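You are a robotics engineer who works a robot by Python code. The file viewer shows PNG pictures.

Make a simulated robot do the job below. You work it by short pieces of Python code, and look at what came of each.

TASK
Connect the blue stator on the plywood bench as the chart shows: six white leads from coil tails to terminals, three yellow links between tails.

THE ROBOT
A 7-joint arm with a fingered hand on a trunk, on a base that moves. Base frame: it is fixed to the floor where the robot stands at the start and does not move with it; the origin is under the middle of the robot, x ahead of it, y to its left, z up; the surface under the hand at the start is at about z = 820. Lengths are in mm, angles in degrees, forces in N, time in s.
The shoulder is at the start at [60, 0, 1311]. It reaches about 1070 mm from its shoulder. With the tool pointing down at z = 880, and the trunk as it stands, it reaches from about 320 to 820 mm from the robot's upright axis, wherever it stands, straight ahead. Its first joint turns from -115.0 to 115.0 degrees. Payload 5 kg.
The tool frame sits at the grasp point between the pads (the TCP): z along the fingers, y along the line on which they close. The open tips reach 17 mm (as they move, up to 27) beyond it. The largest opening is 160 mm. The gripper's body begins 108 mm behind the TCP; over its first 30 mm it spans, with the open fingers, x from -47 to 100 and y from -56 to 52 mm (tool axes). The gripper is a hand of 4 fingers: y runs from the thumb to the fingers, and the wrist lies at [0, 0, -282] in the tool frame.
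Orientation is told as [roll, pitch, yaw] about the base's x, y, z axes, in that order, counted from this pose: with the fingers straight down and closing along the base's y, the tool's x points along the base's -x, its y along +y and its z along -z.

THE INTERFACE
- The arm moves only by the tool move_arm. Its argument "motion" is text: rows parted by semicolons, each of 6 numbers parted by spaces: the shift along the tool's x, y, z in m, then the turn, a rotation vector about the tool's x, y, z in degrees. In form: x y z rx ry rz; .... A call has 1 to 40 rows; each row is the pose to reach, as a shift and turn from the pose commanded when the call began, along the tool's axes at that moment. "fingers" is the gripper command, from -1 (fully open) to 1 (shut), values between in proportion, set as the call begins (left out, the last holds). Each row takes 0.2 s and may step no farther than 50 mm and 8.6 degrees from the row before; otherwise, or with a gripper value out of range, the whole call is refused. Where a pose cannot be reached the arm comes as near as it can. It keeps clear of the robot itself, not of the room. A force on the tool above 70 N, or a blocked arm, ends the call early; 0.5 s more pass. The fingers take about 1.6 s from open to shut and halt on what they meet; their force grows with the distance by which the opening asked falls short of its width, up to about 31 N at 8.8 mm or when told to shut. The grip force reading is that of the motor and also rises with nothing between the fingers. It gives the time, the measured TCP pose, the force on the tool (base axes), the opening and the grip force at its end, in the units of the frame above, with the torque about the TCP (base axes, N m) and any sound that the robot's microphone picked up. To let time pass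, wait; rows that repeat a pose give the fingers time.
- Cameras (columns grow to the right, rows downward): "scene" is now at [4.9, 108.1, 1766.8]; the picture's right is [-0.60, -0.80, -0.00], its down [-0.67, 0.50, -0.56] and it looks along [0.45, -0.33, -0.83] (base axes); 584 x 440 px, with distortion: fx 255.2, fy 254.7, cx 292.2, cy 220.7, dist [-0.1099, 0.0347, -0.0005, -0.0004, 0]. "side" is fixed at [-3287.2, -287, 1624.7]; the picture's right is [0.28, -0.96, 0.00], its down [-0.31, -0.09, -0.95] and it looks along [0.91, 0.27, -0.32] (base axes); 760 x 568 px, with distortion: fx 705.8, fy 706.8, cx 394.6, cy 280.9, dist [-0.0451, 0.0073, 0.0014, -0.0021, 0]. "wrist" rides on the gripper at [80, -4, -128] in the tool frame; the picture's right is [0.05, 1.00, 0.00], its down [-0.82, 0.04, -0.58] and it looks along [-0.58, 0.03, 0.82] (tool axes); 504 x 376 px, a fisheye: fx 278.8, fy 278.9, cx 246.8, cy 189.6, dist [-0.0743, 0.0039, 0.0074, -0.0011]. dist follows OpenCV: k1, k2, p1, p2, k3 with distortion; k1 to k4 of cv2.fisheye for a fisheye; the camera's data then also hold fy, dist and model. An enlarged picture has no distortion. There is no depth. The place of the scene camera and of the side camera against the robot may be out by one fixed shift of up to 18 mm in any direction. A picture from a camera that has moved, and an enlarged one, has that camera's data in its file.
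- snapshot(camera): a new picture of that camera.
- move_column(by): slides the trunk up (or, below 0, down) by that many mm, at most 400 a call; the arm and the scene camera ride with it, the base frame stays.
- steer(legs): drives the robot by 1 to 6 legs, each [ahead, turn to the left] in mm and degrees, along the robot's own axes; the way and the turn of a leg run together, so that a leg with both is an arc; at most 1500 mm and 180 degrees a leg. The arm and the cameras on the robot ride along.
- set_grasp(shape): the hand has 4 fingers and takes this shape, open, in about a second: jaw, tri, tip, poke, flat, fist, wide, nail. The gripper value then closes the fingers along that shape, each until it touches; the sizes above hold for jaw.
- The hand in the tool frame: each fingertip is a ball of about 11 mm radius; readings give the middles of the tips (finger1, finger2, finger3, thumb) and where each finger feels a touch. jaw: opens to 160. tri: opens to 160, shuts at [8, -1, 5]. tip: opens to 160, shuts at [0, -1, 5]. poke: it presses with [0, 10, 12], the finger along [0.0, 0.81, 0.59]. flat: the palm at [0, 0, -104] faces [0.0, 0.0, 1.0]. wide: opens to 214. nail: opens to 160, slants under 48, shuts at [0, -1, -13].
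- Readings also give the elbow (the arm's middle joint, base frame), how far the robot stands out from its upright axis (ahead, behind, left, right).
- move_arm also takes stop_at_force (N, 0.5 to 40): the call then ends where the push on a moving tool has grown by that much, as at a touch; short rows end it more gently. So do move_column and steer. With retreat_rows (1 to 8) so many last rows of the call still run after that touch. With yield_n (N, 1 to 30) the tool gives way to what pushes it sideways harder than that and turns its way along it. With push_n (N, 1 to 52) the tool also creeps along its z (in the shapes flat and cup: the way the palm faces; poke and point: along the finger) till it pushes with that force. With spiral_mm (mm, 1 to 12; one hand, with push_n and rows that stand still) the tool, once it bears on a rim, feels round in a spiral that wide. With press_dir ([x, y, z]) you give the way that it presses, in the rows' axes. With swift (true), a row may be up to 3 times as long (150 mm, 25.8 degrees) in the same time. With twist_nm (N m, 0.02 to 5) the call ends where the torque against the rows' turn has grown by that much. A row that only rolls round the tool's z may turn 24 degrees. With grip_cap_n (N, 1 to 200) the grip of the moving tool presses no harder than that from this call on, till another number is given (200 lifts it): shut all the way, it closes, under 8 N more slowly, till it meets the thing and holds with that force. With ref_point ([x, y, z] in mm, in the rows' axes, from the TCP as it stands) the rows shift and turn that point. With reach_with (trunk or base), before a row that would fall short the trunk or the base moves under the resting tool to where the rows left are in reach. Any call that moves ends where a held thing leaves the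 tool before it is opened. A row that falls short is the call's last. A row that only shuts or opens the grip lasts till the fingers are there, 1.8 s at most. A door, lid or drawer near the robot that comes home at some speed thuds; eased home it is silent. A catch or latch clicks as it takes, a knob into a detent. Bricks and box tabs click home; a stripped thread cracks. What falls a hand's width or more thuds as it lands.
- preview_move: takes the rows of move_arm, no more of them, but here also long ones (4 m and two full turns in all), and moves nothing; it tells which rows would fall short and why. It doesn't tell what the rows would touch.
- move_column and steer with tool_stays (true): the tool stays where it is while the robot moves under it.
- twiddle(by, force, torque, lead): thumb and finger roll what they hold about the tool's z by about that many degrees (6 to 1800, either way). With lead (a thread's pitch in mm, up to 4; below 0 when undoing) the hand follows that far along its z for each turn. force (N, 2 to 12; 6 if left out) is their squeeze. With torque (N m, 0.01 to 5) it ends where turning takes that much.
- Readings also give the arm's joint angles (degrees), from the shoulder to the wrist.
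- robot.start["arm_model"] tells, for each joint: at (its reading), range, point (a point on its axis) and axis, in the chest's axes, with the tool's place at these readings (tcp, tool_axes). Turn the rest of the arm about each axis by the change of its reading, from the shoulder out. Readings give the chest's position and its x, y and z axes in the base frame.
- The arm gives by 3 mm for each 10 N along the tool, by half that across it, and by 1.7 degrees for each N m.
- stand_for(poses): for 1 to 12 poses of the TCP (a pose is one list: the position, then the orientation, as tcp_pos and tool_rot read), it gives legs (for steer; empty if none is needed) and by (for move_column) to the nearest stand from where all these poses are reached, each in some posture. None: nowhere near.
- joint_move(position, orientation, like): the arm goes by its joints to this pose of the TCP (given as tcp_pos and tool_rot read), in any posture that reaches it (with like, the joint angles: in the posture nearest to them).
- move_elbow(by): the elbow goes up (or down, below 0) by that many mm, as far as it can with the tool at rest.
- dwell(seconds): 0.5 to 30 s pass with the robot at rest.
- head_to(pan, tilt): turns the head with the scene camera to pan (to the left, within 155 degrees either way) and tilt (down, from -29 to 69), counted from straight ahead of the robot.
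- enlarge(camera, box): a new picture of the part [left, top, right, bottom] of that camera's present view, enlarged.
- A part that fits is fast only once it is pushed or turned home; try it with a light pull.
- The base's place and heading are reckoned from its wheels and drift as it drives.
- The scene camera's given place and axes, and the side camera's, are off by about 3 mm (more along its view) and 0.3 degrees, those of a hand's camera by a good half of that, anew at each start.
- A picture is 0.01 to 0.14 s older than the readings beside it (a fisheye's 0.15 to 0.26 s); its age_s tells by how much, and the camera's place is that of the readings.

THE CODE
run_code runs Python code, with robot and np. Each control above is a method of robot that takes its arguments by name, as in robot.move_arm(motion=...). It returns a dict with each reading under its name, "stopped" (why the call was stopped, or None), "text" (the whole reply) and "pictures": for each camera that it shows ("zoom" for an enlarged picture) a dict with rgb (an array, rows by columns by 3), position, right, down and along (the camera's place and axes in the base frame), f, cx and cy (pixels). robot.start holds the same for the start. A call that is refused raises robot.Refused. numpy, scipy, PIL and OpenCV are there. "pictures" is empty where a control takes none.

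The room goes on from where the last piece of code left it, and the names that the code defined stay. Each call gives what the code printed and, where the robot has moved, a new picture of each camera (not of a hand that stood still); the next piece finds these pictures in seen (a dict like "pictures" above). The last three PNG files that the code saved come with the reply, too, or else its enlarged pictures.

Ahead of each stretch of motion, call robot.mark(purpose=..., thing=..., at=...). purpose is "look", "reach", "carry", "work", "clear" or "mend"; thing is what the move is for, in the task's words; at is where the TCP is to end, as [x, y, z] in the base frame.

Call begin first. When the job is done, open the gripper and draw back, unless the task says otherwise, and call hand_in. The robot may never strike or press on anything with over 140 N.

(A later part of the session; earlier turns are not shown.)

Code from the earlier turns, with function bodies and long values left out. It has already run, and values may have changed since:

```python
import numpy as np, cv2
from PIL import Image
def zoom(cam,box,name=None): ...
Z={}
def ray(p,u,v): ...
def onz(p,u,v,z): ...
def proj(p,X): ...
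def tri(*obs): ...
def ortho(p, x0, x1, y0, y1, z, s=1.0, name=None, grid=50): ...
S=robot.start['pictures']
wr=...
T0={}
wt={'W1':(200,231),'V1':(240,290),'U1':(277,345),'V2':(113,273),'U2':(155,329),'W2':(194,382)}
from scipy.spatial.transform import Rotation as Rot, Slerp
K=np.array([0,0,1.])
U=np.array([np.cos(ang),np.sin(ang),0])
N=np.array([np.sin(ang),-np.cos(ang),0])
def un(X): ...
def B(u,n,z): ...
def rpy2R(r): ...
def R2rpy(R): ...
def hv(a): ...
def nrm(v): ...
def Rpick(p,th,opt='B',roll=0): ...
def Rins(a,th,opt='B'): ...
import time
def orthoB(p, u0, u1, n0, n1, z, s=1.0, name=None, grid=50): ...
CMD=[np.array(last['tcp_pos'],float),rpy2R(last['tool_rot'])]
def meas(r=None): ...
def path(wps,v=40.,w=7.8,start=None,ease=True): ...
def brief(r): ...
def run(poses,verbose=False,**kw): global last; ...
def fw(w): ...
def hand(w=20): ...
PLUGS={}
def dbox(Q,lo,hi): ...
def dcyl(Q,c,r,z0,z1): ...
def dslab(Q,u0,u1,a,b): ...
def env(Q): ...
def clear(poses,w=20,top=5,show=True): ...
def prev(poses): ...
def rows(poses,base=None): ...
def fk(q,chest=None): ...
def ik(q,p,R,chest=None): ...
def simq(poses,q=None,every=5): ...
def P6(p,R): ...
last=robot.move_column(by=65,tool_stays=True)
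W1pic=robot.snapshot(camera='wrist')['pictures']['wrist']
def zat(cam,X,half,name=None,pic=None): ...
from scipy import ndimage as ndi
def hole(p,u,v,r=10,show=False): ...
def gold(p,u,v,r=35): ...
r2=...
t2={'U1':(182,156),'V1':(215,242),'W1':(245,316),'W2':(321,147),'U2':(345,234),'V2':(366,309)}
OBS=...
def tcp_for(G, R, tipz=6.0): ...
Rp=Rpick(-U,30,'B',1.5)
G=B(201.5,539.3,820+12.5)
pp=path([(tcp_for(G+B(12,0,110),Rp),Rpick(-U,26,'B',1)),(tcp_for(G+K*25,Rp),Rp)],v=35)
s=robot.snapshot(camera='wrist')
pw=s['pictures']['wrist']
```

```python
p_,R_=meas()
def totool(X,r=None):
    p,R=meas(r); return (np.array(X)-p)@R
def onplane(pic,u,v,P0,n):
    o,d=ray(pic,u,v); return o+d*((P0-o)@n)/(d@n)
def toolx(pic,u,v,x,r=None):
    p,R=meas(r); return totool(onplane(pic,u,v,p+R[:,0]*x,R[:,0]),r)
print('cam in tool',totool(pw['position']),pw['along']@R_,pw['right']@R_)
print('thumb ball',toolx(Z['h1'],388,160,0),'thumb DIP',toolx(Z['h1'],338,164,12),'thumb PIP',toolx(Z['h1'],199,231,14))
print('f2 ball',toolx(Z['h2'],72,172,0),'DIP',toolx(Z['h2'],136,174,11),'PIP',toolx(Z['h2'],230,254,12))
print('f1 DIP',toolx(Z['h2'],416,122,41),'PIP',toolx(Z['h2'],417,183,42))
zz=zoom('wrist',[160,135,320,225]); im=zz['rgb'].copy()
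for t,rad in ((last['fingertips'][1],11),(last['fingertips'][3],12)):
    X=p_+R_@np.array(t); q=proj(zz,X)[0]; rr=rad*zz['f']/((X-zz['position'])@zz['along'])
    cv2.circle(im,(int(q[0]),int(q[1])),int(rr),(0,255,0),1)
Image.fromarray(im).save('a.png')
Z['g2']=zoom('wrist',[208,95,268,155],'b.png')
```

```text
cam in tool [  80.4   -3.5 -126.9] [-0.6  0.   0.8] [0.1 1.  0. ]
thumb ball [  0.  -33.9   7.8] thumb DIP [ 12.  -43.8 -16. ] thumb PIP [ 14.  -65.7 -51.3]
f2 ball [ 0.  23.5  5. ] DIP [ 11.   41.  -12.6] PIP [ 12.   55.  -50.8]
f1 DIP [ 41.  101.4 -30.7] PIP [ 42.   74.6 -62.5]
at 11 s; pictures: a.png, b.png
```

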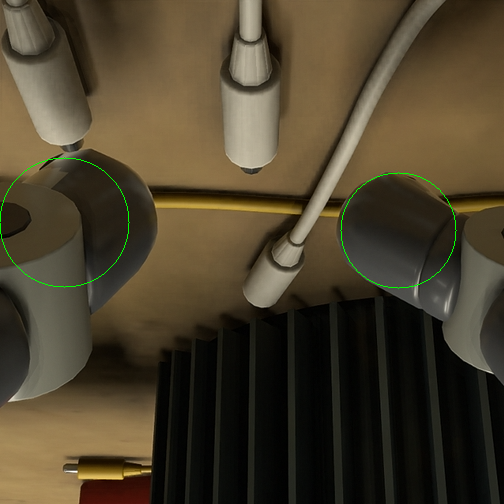

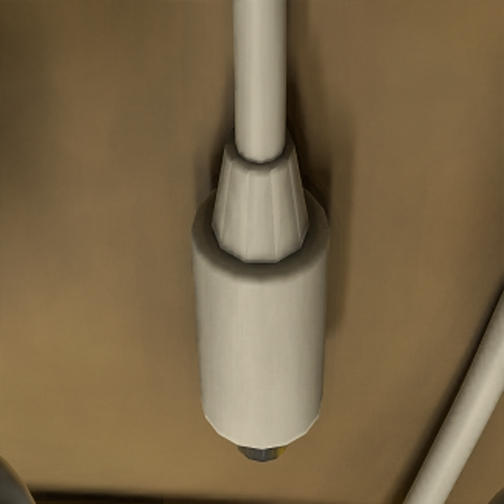

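```python
def basis(a):
    a=nrm(a); b=nrm(np.cross(a,K if abs(a[2])<0.9 else np.array([1.,0,0]))); return a,b,np.cross(a,b)
def circ(c,a,r,n=48):
    a,b,d=basis(a); t=np.linspace(0,2*np.pi,n)[:,None]; return c+r*(np.cos(t)*b+np.sin(t)*d)
def drawplug(pic,Sh,a,im=None,col=(0,255,0)):
    # Sh: middle of the shoulder, a: direction of the pin
    im=pic['rgb'].copy() if im is None else im; a=nrm(a)
    for c,r in ((Sh,6),(Sh-26*a,6),(Sh-36*a,2.6),(Sh+7*a,3)):
        q=proj(pic,circ(c,a,r)); cv2.polylines(im,[np.round(q*16).astype(np.int32)],False,col,1,cv2.LINE_AA,4)
    q=proj(pic,Sh+10*a)[0]; cv2.circle(im,(int(q[0]),int(q[1])),2,(255,0,0),-1)
    return im
def drawsock(pic,X,im=None,col=(0,255,255),rs=(3.3,8)):
    im=pic['rgb'].copy() if im is None else im
    for r in rs:
        q=proj(pic,circ(X,K,r)); cv2.polylines(im,[np.round(q*16).astype(np.int32)],False,col,1,cv2.LINE_AA,4)
    return im
def save(im,n): Image.fromarray(im).save(n)
X,e=tri((Z['g2'],260,236),(Z['pl2'],297.3,209)); print('rear',un(X),e)
X,e=tri((Z['g2'],260,136),(Z['pl2'],295,190)); print('cone end',un(X),e)
print(un(onz(Z['g2'],260,236,826)),un(onz(Z['g2'],261,411,826)),un(onz(Z['g2'],260,136,826)))
Sh=B(184,539.6,826); a=-U+0.01*N
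save(drawplug(Z['g2'],Sh,a),'a.png')
```

```text
rear [211.2 537.9 829.7] [1.64, 1.64]
cone end [220.4 537.6 827.3] [1.43, 1.43]
[206.4 536.3 826. ] [179.5 536.9 826. ] [218.8 536.1 826. ]
at 11 s; pictures: a.png
```

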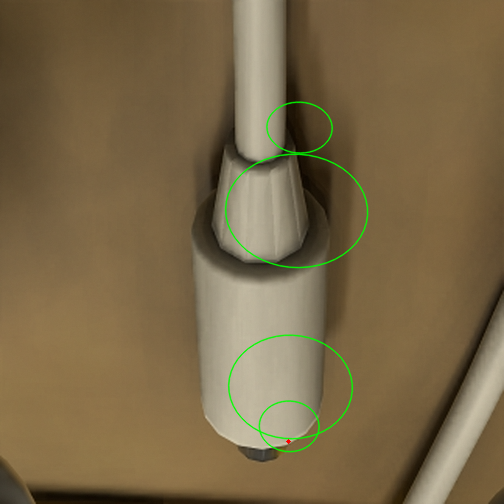

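```python
G=B(200,536.0,832.5)
pp=[(tcp_for(G+K*h,Rp),Rp) for h in (22,19,17,16)]
r=run(pp,fingers=fw(15)); print(r['fingertips'])
def tips(name=None):
    zz=zoom('wrist',[180,125,300,245]); im=zz['rgb'].copy(); p_,R_=meas()
    for t,rad in ((last['fingertips'][1],11),(last['fingertips'][3],12)):
        X=p_+R_@np.array(t); q=proj(zz,X)[0]; rr=rad*zz['f']/((X-zz['position'])@zz['along'])
        cv2.circle(im,(int(q[0]),int(q[1])),int(rr),(0,255,0),1)
    if name: save(im,name)
    return zz
zz=tips('a.png')
```

```text
t 11.8 un [201.7 538.2 853.7] err [-0.3 -1.8 -0. ] rot err [-0.1 -0.  -0.2] F [0.5, -0.6, 0.2] w 14.3 g 0.1 stop None
[[29.2, 124.1, -15.3], [0.6, 17.0, 6.6], [-30.1, 123.9, -15.4], [-0.4, -20.0, 4.0]]
at 12 s; pictures: scene, wrist, side, a.png
```

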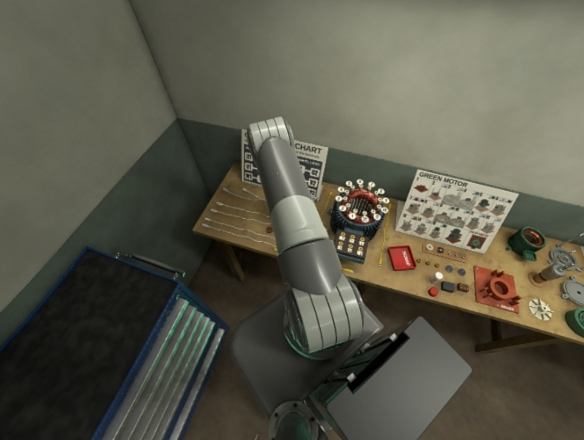

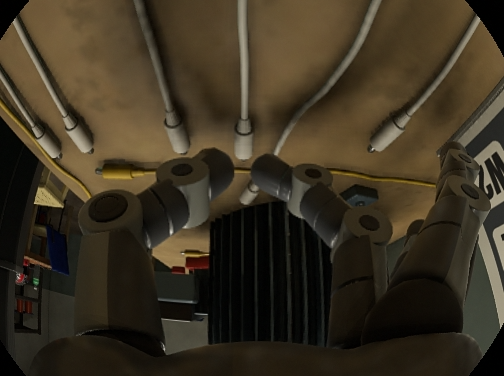

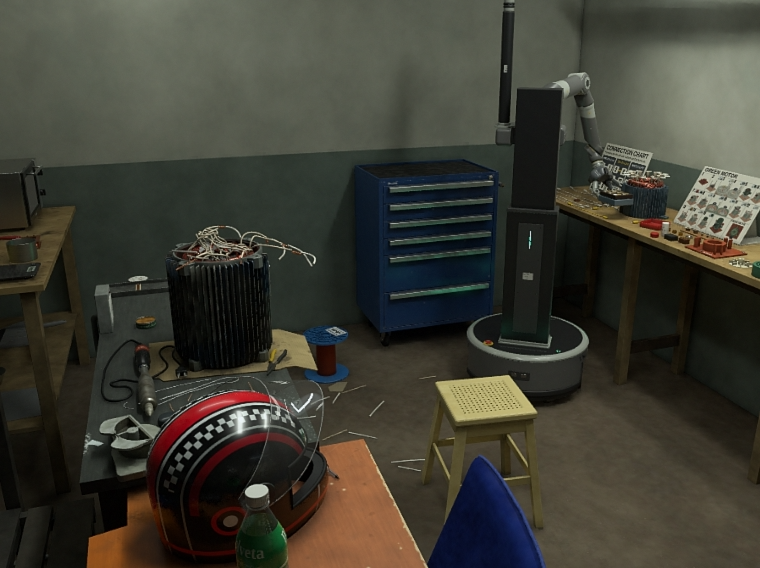

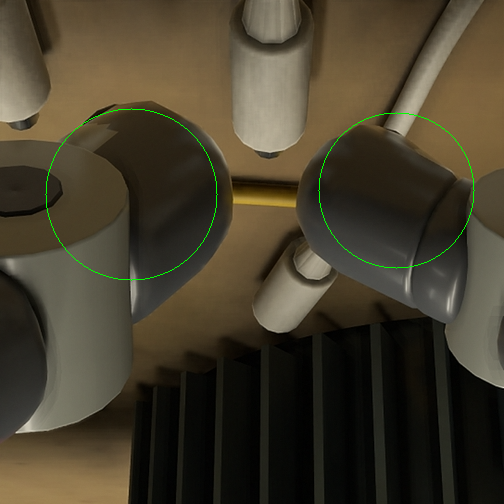

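```python
zz=tips('a.png'); print(zz['f'],zz['position'],zz.get('age_s'))
r=robot.preview_move(motion='0 0 0 0 0 0'); print(r['text']); p_,R_=meas(); 
print(r.keys())
for k in r:
    if 'fingertips' in k: print([(np.array(t)-CMD[0])@CMD[1] for t in r[k]])
```

```text
1120.6 [ 582.  -242.4  924.5] 0.173
every row is in reach
fingertips at the last pose, as now bent (base frame): [[574.0, -406.0, 855.0], [483.0, -340.0, 849.0], [531.0, -435.0, 885.0], [462.0, -309.0, 850.0]]
dict_keys(['stopped', 'text', 'every row is in reach', 'fingertips at the last pose, as now bent (base frame)', 'pictures'])
[array([ 29.7, 125.3, -14.8]), array([-0.3, 18.9,  6.2]), array([-30.2, 125.1, -14.9]), array([ -0.7, -18.5,   4.1])]
at 12 s; pictures: scene, wrist, side, a.png
```

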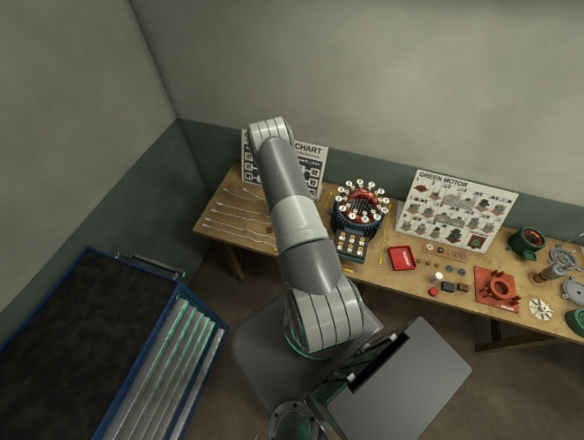

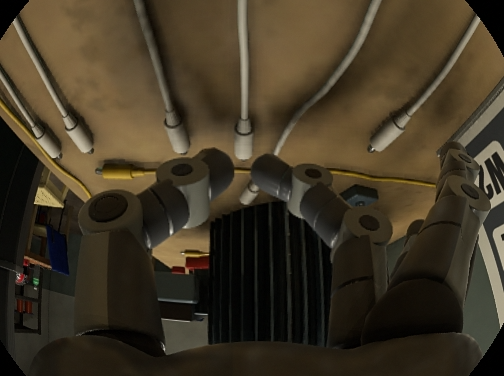

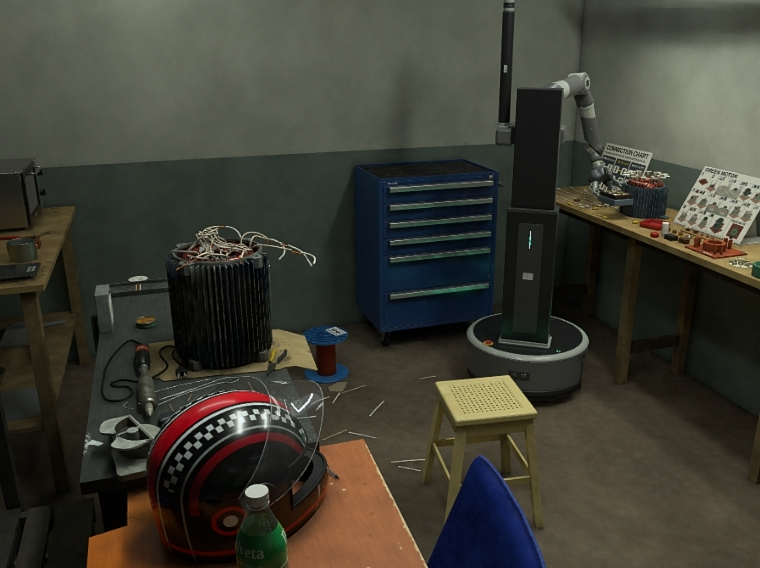

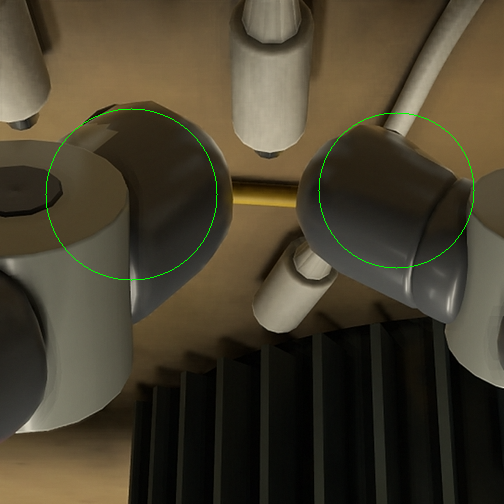

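```python
G=B(200,535.0,832.5)
pp=[(tcp_for(G+K*h,Rp),Rp) for h in (14,11,8,6,5)]
r=run(pp,fingers=fw(21)); print(r['fingertips'])
time.sleep(0.5)
zz=tips('a.png')
```

```text
t 13.2 un [203.2 536.1 842.8] err [ 0.3 -0.1  0.1] rot err [-0.1 -0.  -0.2] F [-0.1, 0.0, -0.4] w 20.1 g 0.0 stop None
[[29.2, 124.1, -15.3], [0.3, 21.5, 5.6], [-30.1, 123.9, -15.4], [-0.6, -22.6, 4.2]]
at 13 s; pictures: scene, wrist, side, a.png
```

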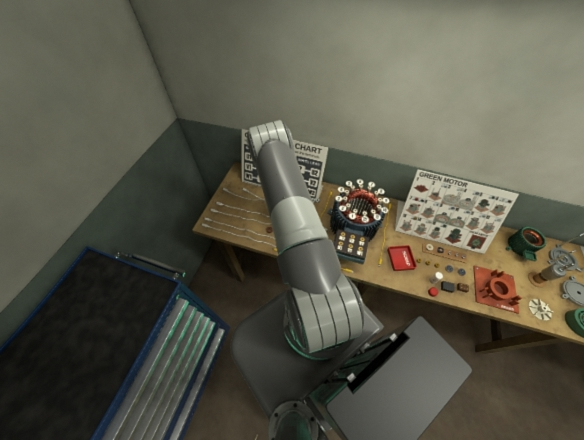

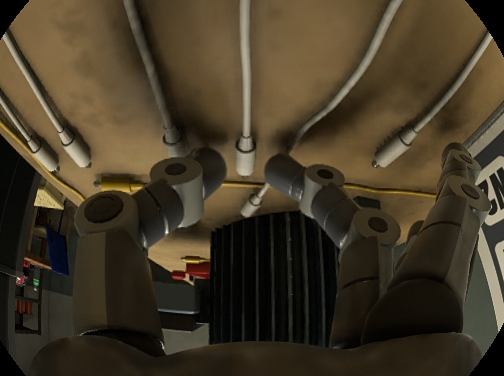

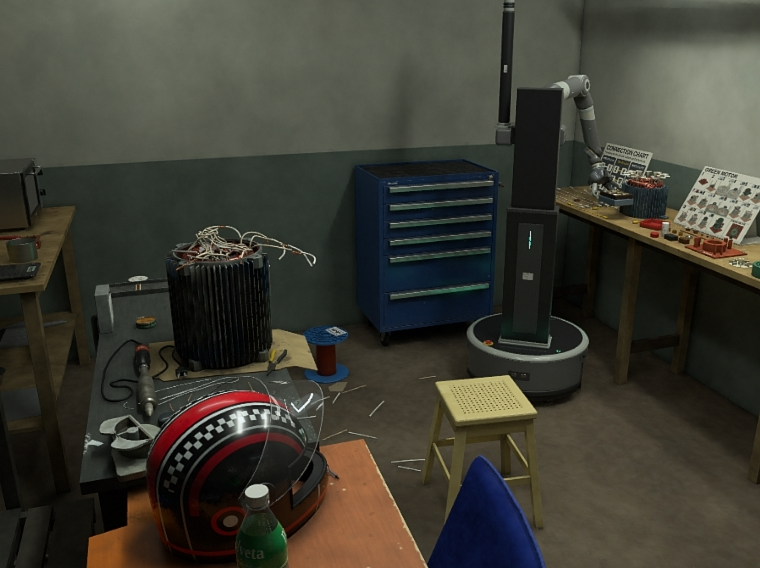

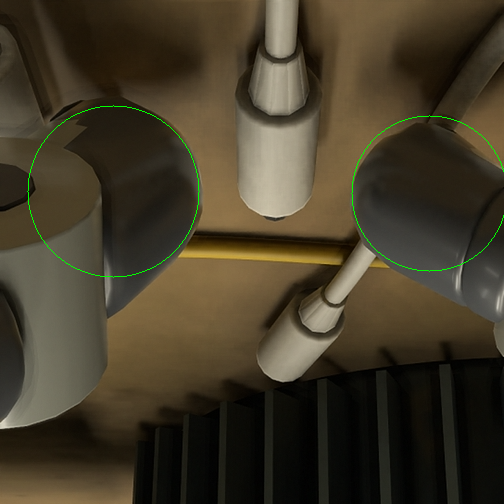

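```python
G=B(200,534.5,832.5)
pp=[(tcp_for(G+K*h,Rp),Rp) for h in (4,3,2,1,0,-1,-2,-3,-4,-5)]
r=run(pp,fingers=fw(17.5),stop_at_force=2.5); print(r['fingertips'])
time.sleep(0.5)
zz=tips('a.png')
p_,R_=meas(); print([un(p_+R_@np.array(t)) for t in r['fingertips']])
```

```text
time: 14.8
tcp_pos: [474.9, -323.4, 840.7]
tool_rot: [1.8, -30.0, -146.0]
contact_force: [0.2, -0.5, 1.6]
torque: [0.01, 0.02, 0.01]
width: 17.6
grip_force: 0.1
shape: tip
fingertips: [[30.1, 124.2, -14.2], [-0.3, 18.9, 6.5], [-30.0, 124.0, -14.3], [0.3, -20.7, 4.8]]
touch: [-, -, -, [8.0, -24.0, 18.9]]
joint angles: [20.9, 76.3, -4.5, 80.4, -45.3, 51.0, 46.7]
elbow: [418.3, -141.1, 1428.7]
joints allow a turn about the tool's z of: [190.0, -230.0]
trunk travel left (down, up): [-984.0, 6.0]
robot x, y, heading: [-1.0, 2.4, -0.1]
stands out: [648.0, 302.0, 345.0, 453.0]
chest position: [-0.6, -0.5, 1374.0]
chest axes: [[1.0, 0.0, 0.0], [0.0, 1.0, 0.0], [0.0, 0.0, 1.0]]
head pan, tilt: [-36.7, 56.2]
stopped in row 5: the force on the tool changed by as much as was asked; the commanded pose now lies on the row's line, as far along as the tool got
t 14.8 un [202.6 537.7 840.7] err [0. 0. 0.] rot err [0. 0. 0.] F [0.2, -0.5, 1.6] w 17.6 g 0.1 stop stopped in row 5: the force on the tool changed by as much as was asked; the commanded pose now lies on the row's line, as far along as the tool got
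[[30.1, 124.2, -14.2], [-0.3, 18.9, 6.5], [-30.0, 124.0, -14.3], [0.3, -20.7, 4.8]]
[array([235.3, 662. , 841.3]), array([199. , 556.7, 835.7]), array([183.3, 660.8, 871.5]), array([200.5, 517.1, 835.8])]
at 15 s; pictures: scene, wrist, side, a.png
```

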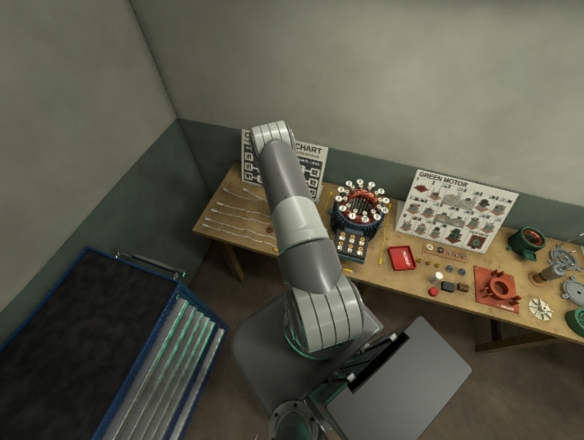

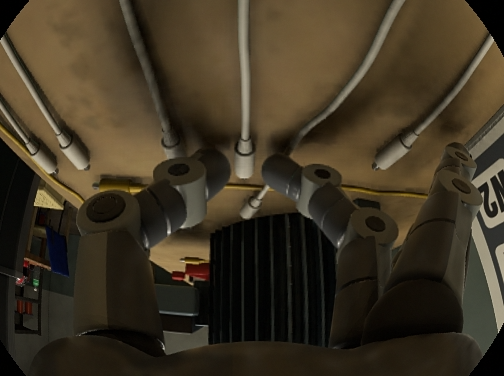

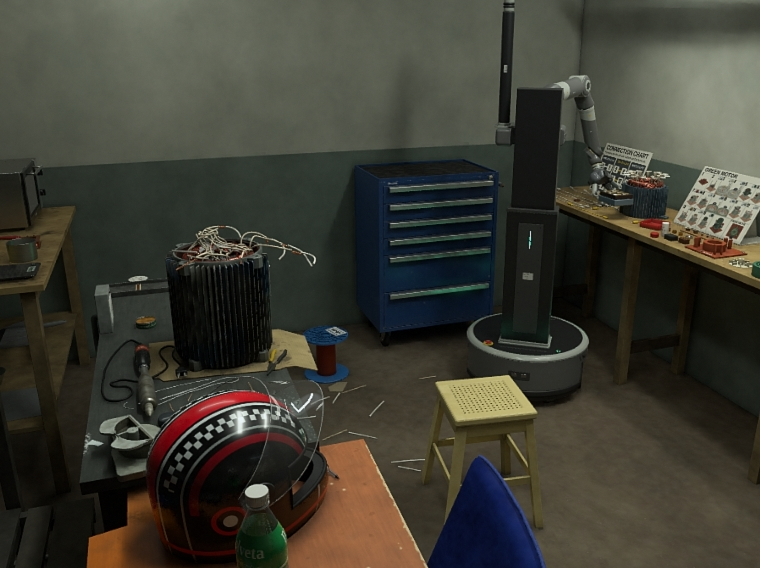

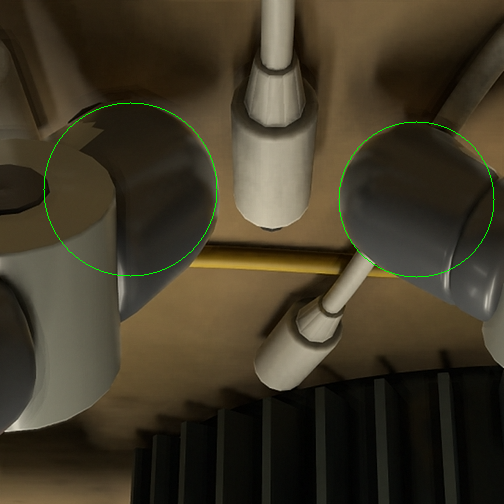

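```python
print(un(onz(zz,274,106,826)))
r0=robot.preview_move(motion='0 0 0 0 0 0'); 
def cmdoff(r=None):
    # where the robot's own commanded pose lies against my CMD, from the fingertip preview (1 mm steps)
    r0=robot.preview_move(motion='0 0 0 0 0 0'); k=[k for k in r0 if 'fingertips' in k][0]
    return np.mean(np.array(r0[k])-(np.array(last['fingertips'])@CMD[1].T+CMD[0]),0)
print(cmdoff())
p0=CMD[0].copy(); Rc=CMD[1]
r=run([(p0-U*1.5,Rc),(p0-U*3,Rc)])
r=run([(CMD[0],Rc)],fingers=1,grip_cap_n=20,verbose=True)
time.sleep(0.5)
zz=tips('a.png')
```

```text
[206.9 536.5 826. ]
[-0.1  1.1 -0.8]
t 15.4 un [202.  538.5 840.8] err [2.5 0.7 0.1] rot err [ 0.1  0.  -0. ] F [1.3, 0.5, 2.8] w 17.6 g 0.1 stop None
time: 16.9
tcp_pos: [471.3, -325.1, 841.4]
tool_rot: [1.8, -30.0, -146.0]
contact_force: [0.5, -0.7, 3.5]
mean force: [-0.04, 0.78, 3.56]
torque: [0.02, -0.03, 0.0]
width: 0.0
grip_force: 4.7
shape: tip
fingertips: [[29.7, 119.1, -9.9], [0.5, 5.7, 5.3], [-30.2, 119.1, -10.3], [-0.6, -9.1, 3.6]]
touch: [-, [3.4, 3.4, 14.4], -, [3.4, -5.0, 10.5]]
joint angles: [21.0, 76.1, -4.7, 81.0, -45.3, 50.4, 47.0]
elbow: [417.6, -142.3, 1427.5]
joints allow a turn about the tool's z of: [190.0, -230.0]
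trunk travel left (down, up): [-984.0, 6.0]
robot x, y, heading: [-1.0, 2.4, -0.1]
stands out: [645.0, 302.0, 345.0, 451.0]
chest position: [-0.7, -0.5, 1374.0]
chest axes: [[1.0, -0.0001, 0.0], [0.0001, 1.0, 0.0], [0.0, 0.0, 1.0]]
head pan, tilt: [-36.7, 56.2]
t 16.9 un [198.7 537.  841.4] err [-1.1  0.   0.7] rot err [0. 0. 0.] F [0.5, -0.7, 3.5] w 0.0 g 4.7 stop None
at 17 s; pictures: scene, wrist, side, a.png
```

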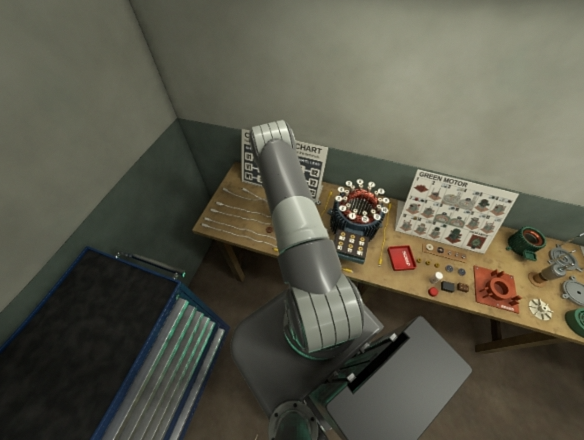

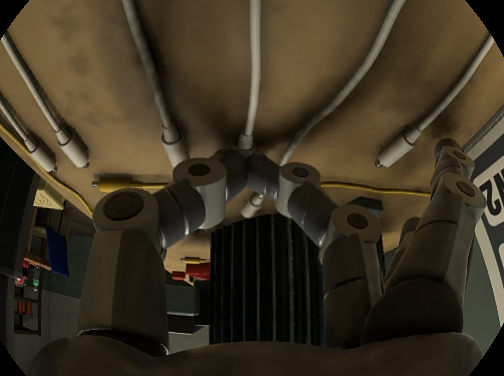

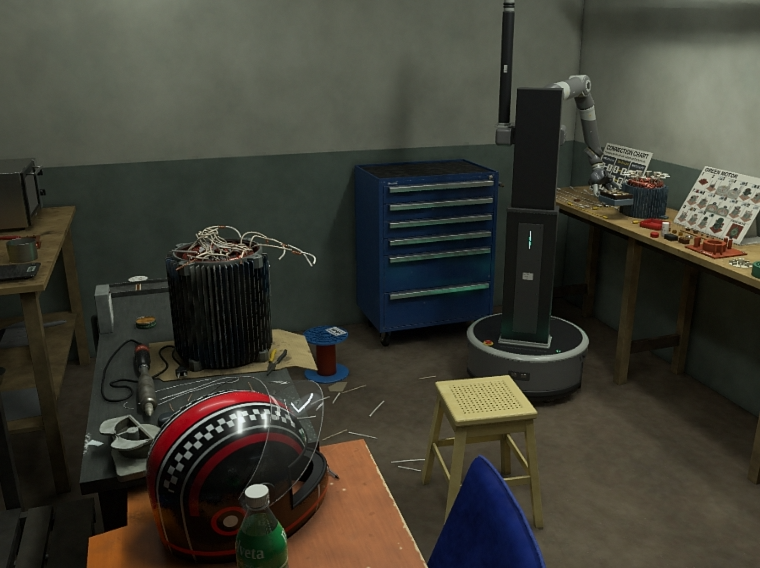

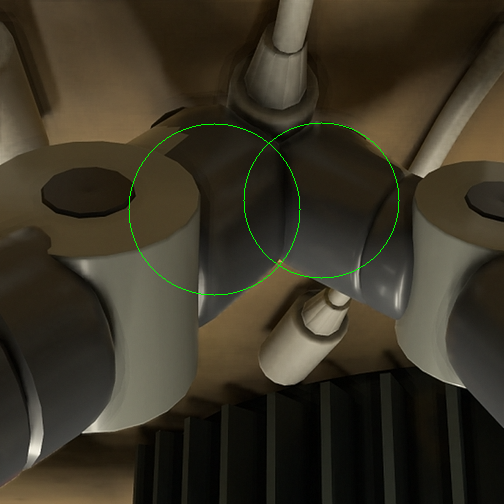

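```python
robot.mark(purpose='mend',thing='first white lead',at=[float(x) for x in B(200,537,870)])
Rq=Rpick(-U,15,'B',2)
pp=path([(CMD[0]+K*12,CMD[1]),(B(200,537,872),Rq)],v=20,w=6)
r=run(pp,fingers=fw(20))
last=robot.set_grasp(shape='nail'); print(last['fingertips'],last['tcp_pos'])
pp=[(B(200,537,872-h),Rq) for h in np.linspace(1,14,10)]
r=run(pp,fingers=fw(22),verbose=True)
time.sleep(1)
zz=tips('a.png')
Z['n_s']=zat('side',CMD[0],30,'b.png')
```

```text
t 18.4 un [201.  535.2 869.9] err [-0.2  2.  -2.1] rot err [-0.3 -0.1  0.3] F [-1.1, -0.8, -0.1] w 19.5 g 0.1 stop None
[[29.7, 125.1, -14.9], [0.7, 89.0, 7.3], [-29.9, 124.8, -14.6], [-0.5, -87.9, 5.9]] [472.2, -322.5, 869.7]
time: 21.8
tcp_pos: [473.2, -323.3, 857.2]
tool_rot: [2.4, -15.1, -145.3]
contact_force: [-0.4, -0.8, 0.2]
torque: [-0.01, 0.02, -0.01]
width: 27.2
grip_force: 1.5
shape: nail
fingertips: [[29.7, 125.1, -14.9], [-0.3, 22.4, -11.2], [-29.9, 124.8, -14.6], [0.2, -30.2, -13.6]]
joint angles: [30.4, 67.4, 0.1, 93.2, -41.4, 32.1, 47.1]
elbow: [383.9, -187.4, 1485.1]
joints allow a turn about the tool's z of: [210.0, -230.0]
trunk travel left (down, up): [-984.0, 6.0]
robot x, y, heading: [-1.0, 2.4, -0.1]
stands out: [589.0, 302.0, 345.0, 457.0]
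chest position: [-0.6, -0.6, 1374.0]
chest axes: [[1.0, 0.0, -0.0001], [0.0, 1.0, 0.0001], [0.0001, -0.0001, 1.0]]
head pan, tilt: [-36.7, 56.2]
t 21.8 un [201.2 536.6 857.2] err [ 0.8  1.  -0.8] rot err [-0.3 -0.1  0.2] F [-0.4, -0.8, 0.2] w 27.2 g 1.5 stop None
at 22 s; pictures: scene, wrist, side, a.png, b.png
```

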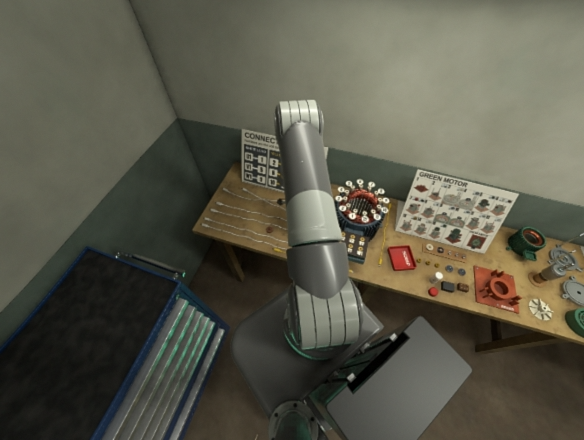

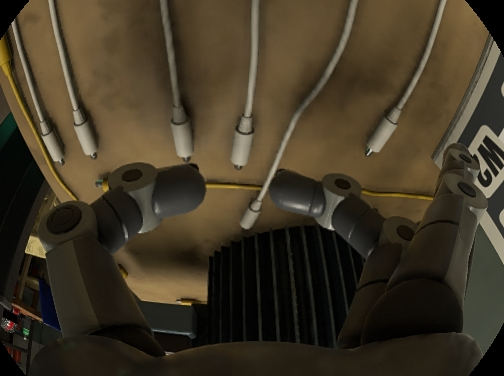

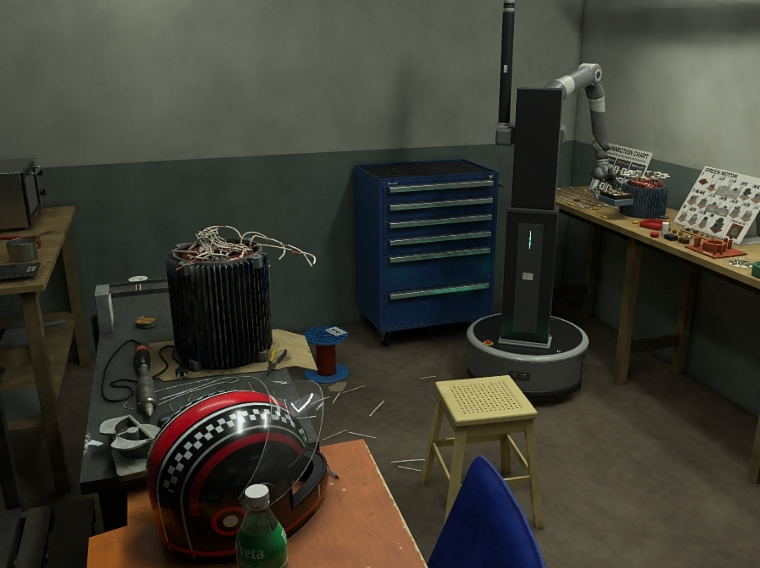

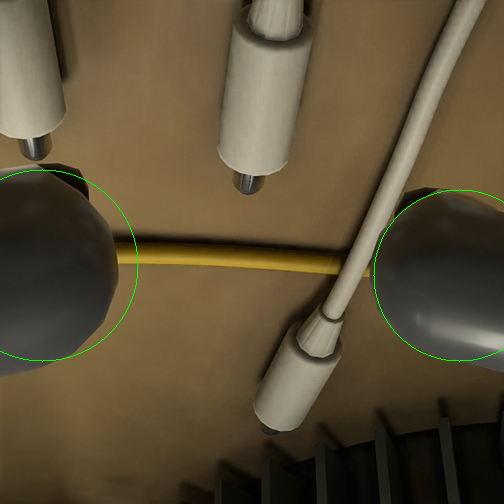

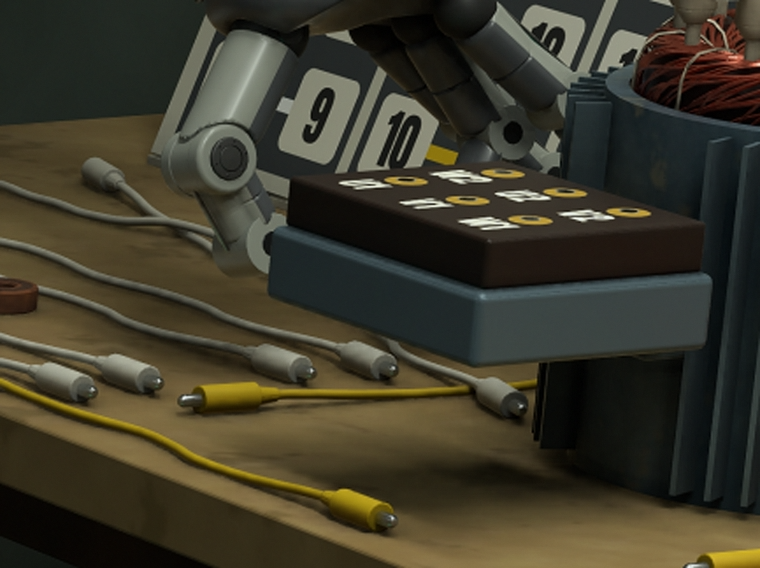

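```python
Z['h1']=zoom('wrist',[20,120,230,330],'a.png')
Z['h2']=zoom('wrist',[255,110,485,340],'b.png')
Z['post']=zoom('scene',[385,155,530,265],'c.png')
Z['post_s']=zoom('side',[660,150,760,250])
pw=robot.snapshot(camera='wrist')['pictures']['wrist']
print('thumb DIP',toolx(pw,131,175,12),'PIP',toolx(pw,63,216,14))
print('f2 DIP',toolx(pw,343,184,11),'PIP',toolx(pw,403,232,12))
print('nail th',toolx(zz,75,166,0),toolx(zz,88,190,6),'nail f2',toolx(zz,410,190,0),toolx(zz,395,212,6))
```

```text
thumb DIP [ 12.  -57.3 -21.4] PIP [ 14.  -78.2 -57.3]
f2 DIP [ 11.   46.4 -19.9] PIP [ 12.   65.2 -55.7]
nail th [ -0.  -29.9  11.4] [  6.  -25.5  -4.8] nail f2 [-0.  17.9  8.9] [ 6.  13.8 -6.8]
at 22 s; pictures: a.png, b.png, c.png
```

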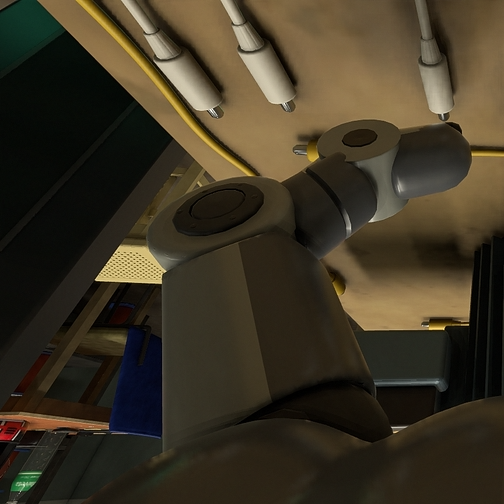

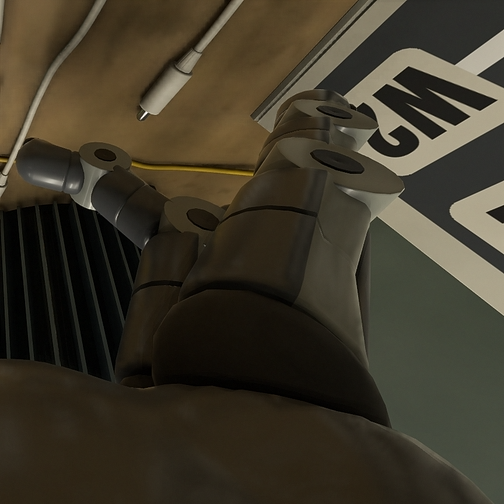

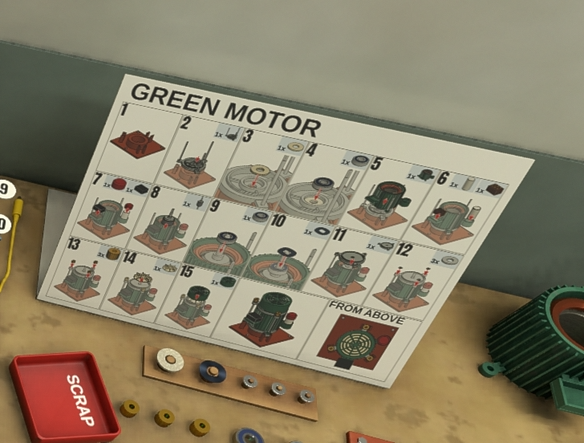

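```python
save(Z['post_s']['rgb'],'a.png')
Z['hs']=zoom('side',[575,110,655,200],'b.png')
```

```text
at 22 s; pictures: a.png, b.png
```

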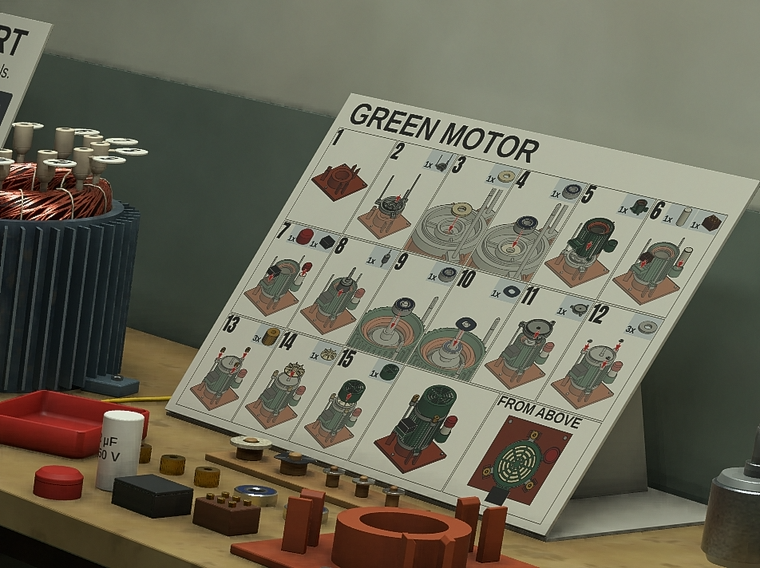

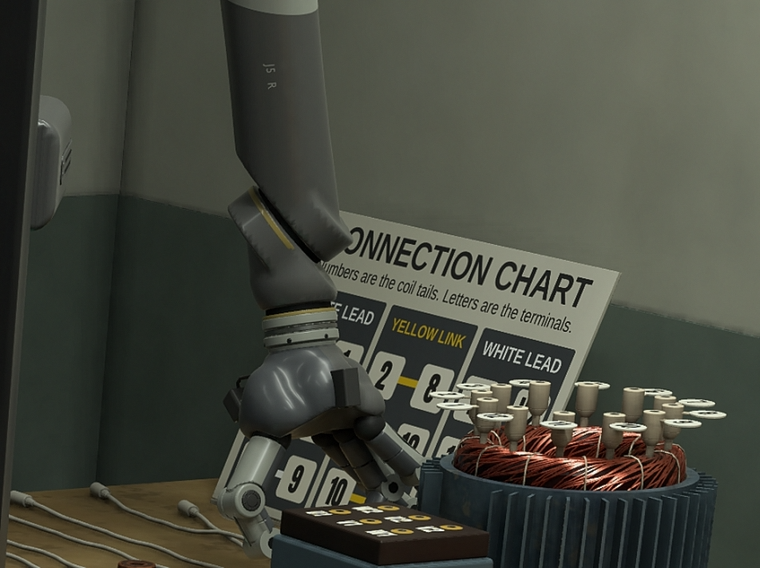

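```python
print('poster TL',un(tri((Z['post'],124,75),(Z['post_s'],351,94))[0]),'BL',un(tri((Z['post'],37,298),(Z['post_s'],165,411))[0]),'TR',un(tri((Z['post'],534,160),(Z['post_s'],758,181))[0]))
SC=np.mean([un(T0[k])[:2] for k in range(1,13)],0); print(SC)
def hand(w=8,shape='nail'):
    S_=[]
    def line(a,b,r0,r1,n,nm):
        for t in np.linspace(0,1,n): S_.append((np.array(a)*(1-t)+np.array(b)*t,r0*(1-t)+r1*t,nm))
    h=w/2
    if shape=='nail':
        f=[(0,10.5+h,-11.5),(0,35+h,-20),(0,56+.8*h,-55),(0,35,-104)]; t=[(0,-13-h,-13),(0,-38-h,-21),(0,-63-.8*h,-56),(0,-35,-104)]
    else:
        f=[(0,10.5+h,6),(0,29+h,-12),(0,46+.8*h,-50),(0,35,-104)]; t=[(0,-13-h,4),(0,-29-h,-16),(0,-54-.8*h,-50),(0,-35,-104)]
    line(f[0],f[1],11,12,6,'f2');line(f[1],f[2],12,13,6,'f2');line(f[2],f[3],13,13,6,'f2')
    line(t[0],t[1],12,13.5,6,'th');line(t[1],t[2],13.5,16,6,'th');line(t[2],t[3],16,17,6,'th')
    for x in(-30,30): line((x,125,-15),(x,103,-32),11,12,4,'idle');line((x,103,-32),(x,75,-63),12,13,6,'idle');line((x,75,-63),(x,38,-104),13,13,7,'idle')
    for x,y in[(-20,27),(20,27),(0,-27),(-18,-12),(18,-12),(-20,5),(20,5)]: S_.append((np.array((x,y,-134.)),30,'palm'))
    line((86,-4,-124),(100,-4,-150),15,15,3,'cam');line((60,-4,-160),(100,-4,-155),7,7,3,'cam')
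    line((0,0,-175),(0,0,-225),34,34,4,'wrist');line((0,0,-245),(0,0,-300),44,52,4,'wrist')
    return np.array([s[0] for s in S_]),np.array([s[1] for s in S_],float),np.array([s[2] for s in S_])
def env(Q,plugs=None):
    plugs=PLUGS if plugs is None else plugs
    E={'table':dbox(Q,(-1500,355,780),(712,845,820)),'stator':dcyl(Q,SC,110,820,981),'coil':dcyl(Q,SC,90,981,1001),
       'board':np.minimum(dbox(Q,(-71,395,916),(59,500,939)),dbox(Q,(-77,389,894),(65,502,918))),
       'chart':dslab(Q,192,614,(704,820),(793,1093)),'poster':dslab(Q,-680,-198,(640,820),(805,1085)),'wall':860-Q[:,1]}
    E['tails']=np.min([dcyl(Q,un(T0[k])[:2],8.5,995,1025) for k in range(1,13)],0)
    E['labels']=np.min([dcyl(Q,SC+nrm(un(T0[k])[:2]-SC)*99,14,1019,1023) for k in range(1,13)],0)
    for k in plugs:
        q=un(T0[k]); E['plug%s'%k]=np.minimum(dcyl(Q,q[:2],6,q[2],q[2]+26),dcyl(Q,q[:2],3.5,q[2],q[2]+38))
    return E
def clear(poses,w=8,top=5,show=True,shape='nail',plugs=None):
    C_,r_,nm=hand(w,shape); best={}
    for i,(p,R) in enumerate(poses):
        W=C_@R.T+p; Q=np.stack([W@U,W@N,W[:,2]],1)
        for k,d in env(Q,plugs).items():
            d=d-r_; j=np.argmin(d)
            if k not in best or d[j]<best[k][0]: best[k]=(d[j],i,nm[j])
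    o=sorted(best.items(),key=lambda a:a[1][0])[:top]
    if show: print('clear:',', '.join('%s-%s %.0f@%d'%(k,v[2],v[0],v[1]) for k,v in o))
    return o[0][1][0]
def inspose(k,a,th,opt='B',g=17,up=0,zp=-5.5):
    R=Rins(a,th,opt); return T0[k]+K*(g+up)-R@np.array([0,-1,zp]),R
def ranges(k,th,opt,plugs=(),m=1.0,w=12):
    ok=[a for a in range(-40,300,5) if clear([inspose(k,a,th,opt)],w,show=False,plugs=plugs)>m]
    out=[]
    for a in ok:
        if out and a==out[-1][1]+5: out[-1][1]=a
        else: out.append([a,a])
    return out
for k in ['V2','U2','W2','W1','V1','U1']+list(range(1,13)):
    print(k,' | '.join('%s%d %s'%(o,th,ranges(k,th,o)) for o in 'BA' for th in (0,10,20)))
```

```text
poster TL [-194.4  791.1 1088.6] BL [-196.4  644.1  828.6] TR [-612.1  794.4 1089.2]
[ -4.6 611.5]
V2 B0 [] | B10 [[105, 180]] | B20 [[95, 175]] | A0 [] | A10 [[170, 180]] | A20 [[170, 190]]
U2 B0 [] | B10 [[155, 160]] | B20 [[85, 85], [135, 160]] | A0 [] | A10 [[90, 100]] | A20 [[95, 120]]
W2 B0 [] | B10 [[60, 80]] | B20 [[60, 85]] | A0 [[75, 75]] | A10 [[75, 150]] | A20 [[75, 155]]
W1 B0 [[120, 190]] | B10 [[65, 185]] | B20 [[50, 185]] | A0 [[145, 225]] | A10 [[140, 225]] | A20 [[140, 225]]
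V1 B0 [[55, 175]] | B10 [[40, 175]] | B20 [[40, 170]] | A0 [[75, 195]] | A10 [[80, 210]] | A20 [[80, 210]]
U1 B0 [[25, 105]] | B10 [[25, 110]] | B20 [[25, 110]] | A0 [[60, 135]] | A10 [[65, 185]] | A20 [[65, 200]]
1 B0 [[25, 130]] | B10 [[5, 130]] | B20 [[-25, 130], [215, 215]] | A0 [[95, 95], [175, 195]] | A10 [[90, 215]] | A20 [[5, 5], [90, 240]]
2 B0 [[5, 100]] | B10 [[0, 100]] | B20 [[-10, 100], [185, 185]] | A0 [[65, 110]] | A10 [[60, 185]] | A20 [[60, 210]]
3 B0 [[10, 70]] | B10 [[10, 70]] | B20 [[0, 70], [155, 155]] | A0 [[35, 115]] | A10 [[30, 155]] | A20 [[30, 180]]
4 B0 [[20, 35]] | B10 [[15, 40]] | B20 [[5, 40], [125, 125], [245, 250]] | A0 [[20, 105]] | A10 [[15, 125]] | A20 [[10, 150]]
5 B0 [] | B10 [] | B20 [[95, 95], [215, 245]] | A0 [[25, 50], [70, 75]] | A10 [[25, 95]] | A20 [[15, 120], [245, 245]]
6 B0 [] | B10 [[215, 225]] | B20 [[65, 65], [185, 235]] | A0 [[30, 45]] | A10 [[25, 65]] | A20 [[20, 90], [215, 215]]
7 B0 [[205, 220]] | B10 [[185, 225]] | B20 [[35, 35], [155, 235]] | A0 [] | A10 [[25, 35]] | A20 [[20, 60], [185, 185]]
8 B0 [[175, 220]] | B10 [[155, 230]] | B20 [[125, 240]] | A0 [] | A10 [] | A20 [[15, 30], [155, 155]]
9 B0 [[145, 230]] | B10 [[125, 235]] | B20 [[95, 250]] | A0 [[215, 230]] | A10 [[210, 235]] | A20 [[0, 0], [125, 125], [210, 245]]
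10 B0 [[115, 215]] | B10 [[95, 220]] | B20 [[65, 220]] | A0 [[185, 235]] | A10 [[180, 245]] | A20 [[95, 95], [180, 265]]
11 B0 [[85, 185]] | B10 [[65, 190]] | B20 [[35, 190], [275, 275]] | A0 [[155, 245]] | A10 [[150, 250]] | A20 [[65, 65], [150, 275]]
12 B0 [[55, 155]] | B10 [[35, 160]] | B20 [[5, 160], [245, 245]] | A0 [[155, 225]] | A10 [[120, 245]] | A20 [[35, 35], [120, 270]]
at 22 s; pictures: none, as the robot has not moved
```

```python
zz=zat('wrist',B(203,497,826),35); 
im=orthoB(zz,170,240,470,520,826,10,None,0); 
def fitview(pic,u0,n0,half=35,z=826,name='a.png',s=8):
    im=orthoB(pic,u0-half,u0+half,n0-half,n0+half,z,s,None,10); save(im,name)
Sh=B(187,496,826); a=-U+0.03*N
save(drawplug(zz,Sh,a),'a.png')
print(zz['f'],un(zz['position']))
```

```text
1750.5 [313.2 527.9 959.2]
at 22 s; pictures: a.png
```

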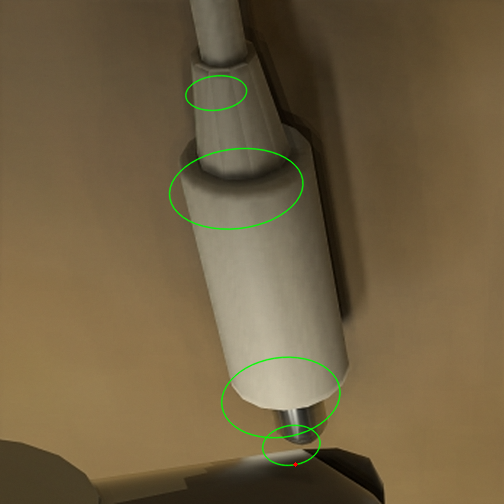

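```python
from scipy.optimize import minimize, least_squares
def contour(pic,Sh,a,rb=5.95,L=26.):
    a=nrm(a); o=np.array(pic['position']); out=[]
    v=o-Sh; vp=v-(v@a)*a; d=np.linalg.norm(vp); e1=vp/d; e2=np.cross(a,e1)
    ph=np.arccos(min(1,rb/d))
    for s in (1,-1):
        off=rb*(np.cos(ph)*e1+s*np.sin(ph)*e2)
        out.append(np.array([Sh-a*t+off for t in np.linspace(1,L-1,22)]))
    t=np.linspace(-ph*0.9,ph*0.9,17)[:,None]
    arc=rb*(np.cos(t)*e1+np.sin(t)*e2)
    out.append(Sh+arc); out.append(Sh-a*L+arc)
    return out
def gradimgs(pic,sig):
    g=pic['rgb'].astype(np.float32); g=np.log(g+12)
    return [ndi.gaussian_filter(g,(sig,sig,0),order=o) for o in ((0,1,0),(1,0,0))]
def escore(pic,G_,segs,mask=None,wts=(1,1,1,0.6)):
    s=0
    for sg,wt_ in zip(segs,wts):
        q=proj(pic,sg); tg=np.gradient(q,axis=0); tg/=np.linalg.norm(tg,axis=1,keepdims=True)+1e-9
        gx=np.stack([ndi.map_coordinates(G_[0][...,c],[q[:,1],q[:,0]],order=1) for c in range(3)],1)
        gy=np.stack([ndi.map_coordinates(G_[1][...,c],[q[:,1],q[:,0]],order=1) for c in range(3)],1)
        v=np.sqrt(np.linalg.norm(gx*tg[:,1:2]-gy*tg[:,0:1],axis=1))
        if mask is not None: v=v*ndi.map_coordinates(mask,[q[:,1],q[:,0]],order=0)
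        s+=wt_*v.sum()
    return s
def fitlying(pic,rear,front,z=826,name='a.png',refine=True):
    # rear, front: pixels of the middles of the rear face and of the shoulder
    A_=onz(pic,*rear,z);B_=onz(pic,*front,z); a=nrm(B_-A_); Sh=(A_+B_)/2+13*a
    x=np.array([Sh[0],Sh[1],np.degrees(np.arctan2(a[1],a[0]))])
    if refine:
        for sig in (3,1.5):
            G_=gradimgs(pic,sig)
            f=lambda x:-escore(pic,G_,contour(pic,np.array([x[0],x[1],z]),hv(x[2])))
            x=minimize(f,x,method='Nelder-Mead',options=dict(initial_simplex=np.vstack([x,x+np.diag([.4,.4,1.])]),xatol=0.02,fatol=1e-3)).x
    Sh=np.array([x[0],x[1],z]); a=hv(x[2])
    if name: save(drawplug(pic,Sh,a),name)
    print('shoulder',un(Sh),'dir %.1f'%(x[2]%360)); return Sh,a
Sh,a=fitlying(zz,(247,160),(290,368))
```

```text
shoulder [190.8 497.3 826. ] dir 217.0
at 22 s; pictures: a.png
```

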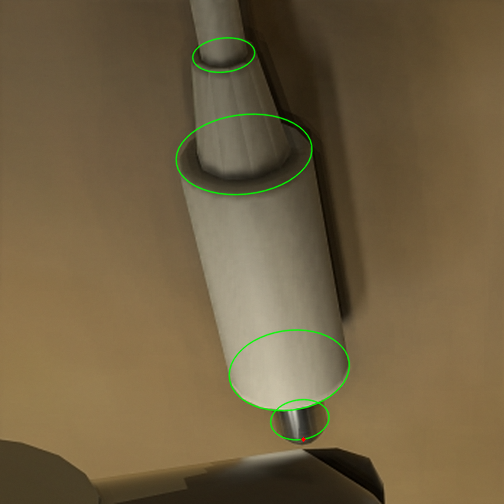

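```python
CAMS=[]
def camsample():
    pw=robot.snapshot(camera='wrist')['pictures']['wrist']; p,R=meas()
    Rc=np.stack([pw['right'],pw['down'],pw['along']],1)
    CAMS.append(((pw['position']-p)@R, R.T@Rc)); return pw
pw=S['wrist']; p,R=meas(robot.start); CAMS.append(((pw['position']-p)@R,R.T@np.stack([pw['right'],pw['down'],pw['along']],1)))
camsample()
GT=np.array([0,-1,-5.5])
def pickpose(Sh,a,th,opt='B',roll=0,g=16.5,up=0):
    R=Rpick(a,th,opt,roll); return Sh-nrm(a)*g+K*up-R@GT,R
robot.mark(purpose='reach',thing='first white lead',at=[float(x) for x in pickpose(Sh,a,17,'B',5.5)[0]])
pg=pickpose(Sh,a,17,'B',5.5,up=15)
pp=path([pg],v=10,w=2); clear(pp,20)
r=run(pp,fingers=fw(18),grip_cap_n=200); print(r['fingertips'])
time.sleep(0.6)
camsample()
for c in CAMS: print(c[0],Rot.from_matrix(c[1]).as_rotvec(degrees=True).round(2).tolist())
zz=tips('a.png'); zp=zat('wrist',Sh-13*a,30,'b.png')
```

```text
clear: table-th 14@5, chart-idle 46@0, stator-idle 64@0, labels-palm 89@0, coil-idle 102@0
t 23.4 un [205.5 496.6 834.4] err [-1.1  1.3 -1.5] rot err [-0.1  0.2 -0. ] F [0.2, -0.1, -0.3] w 17.0 g 0.1 stop None
[[29.7, 125.1, -14.9], [0.0, 19.5, -11.9], [-29.9, 124.8, -14.6], [0.0, -22.0, -13.5]]
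[  80.2   -4.8 -126.6] [-28.11, -26.8, 84.08]
[  81.5   -4.1 -127.9] [-28.0, -26.86, 84.08]
[  79.8   -4.8 -128.1] [-28.02, -26.66, 84.06]
at 23 s; pictures: scene, wrist, side, a.png, b.png
```

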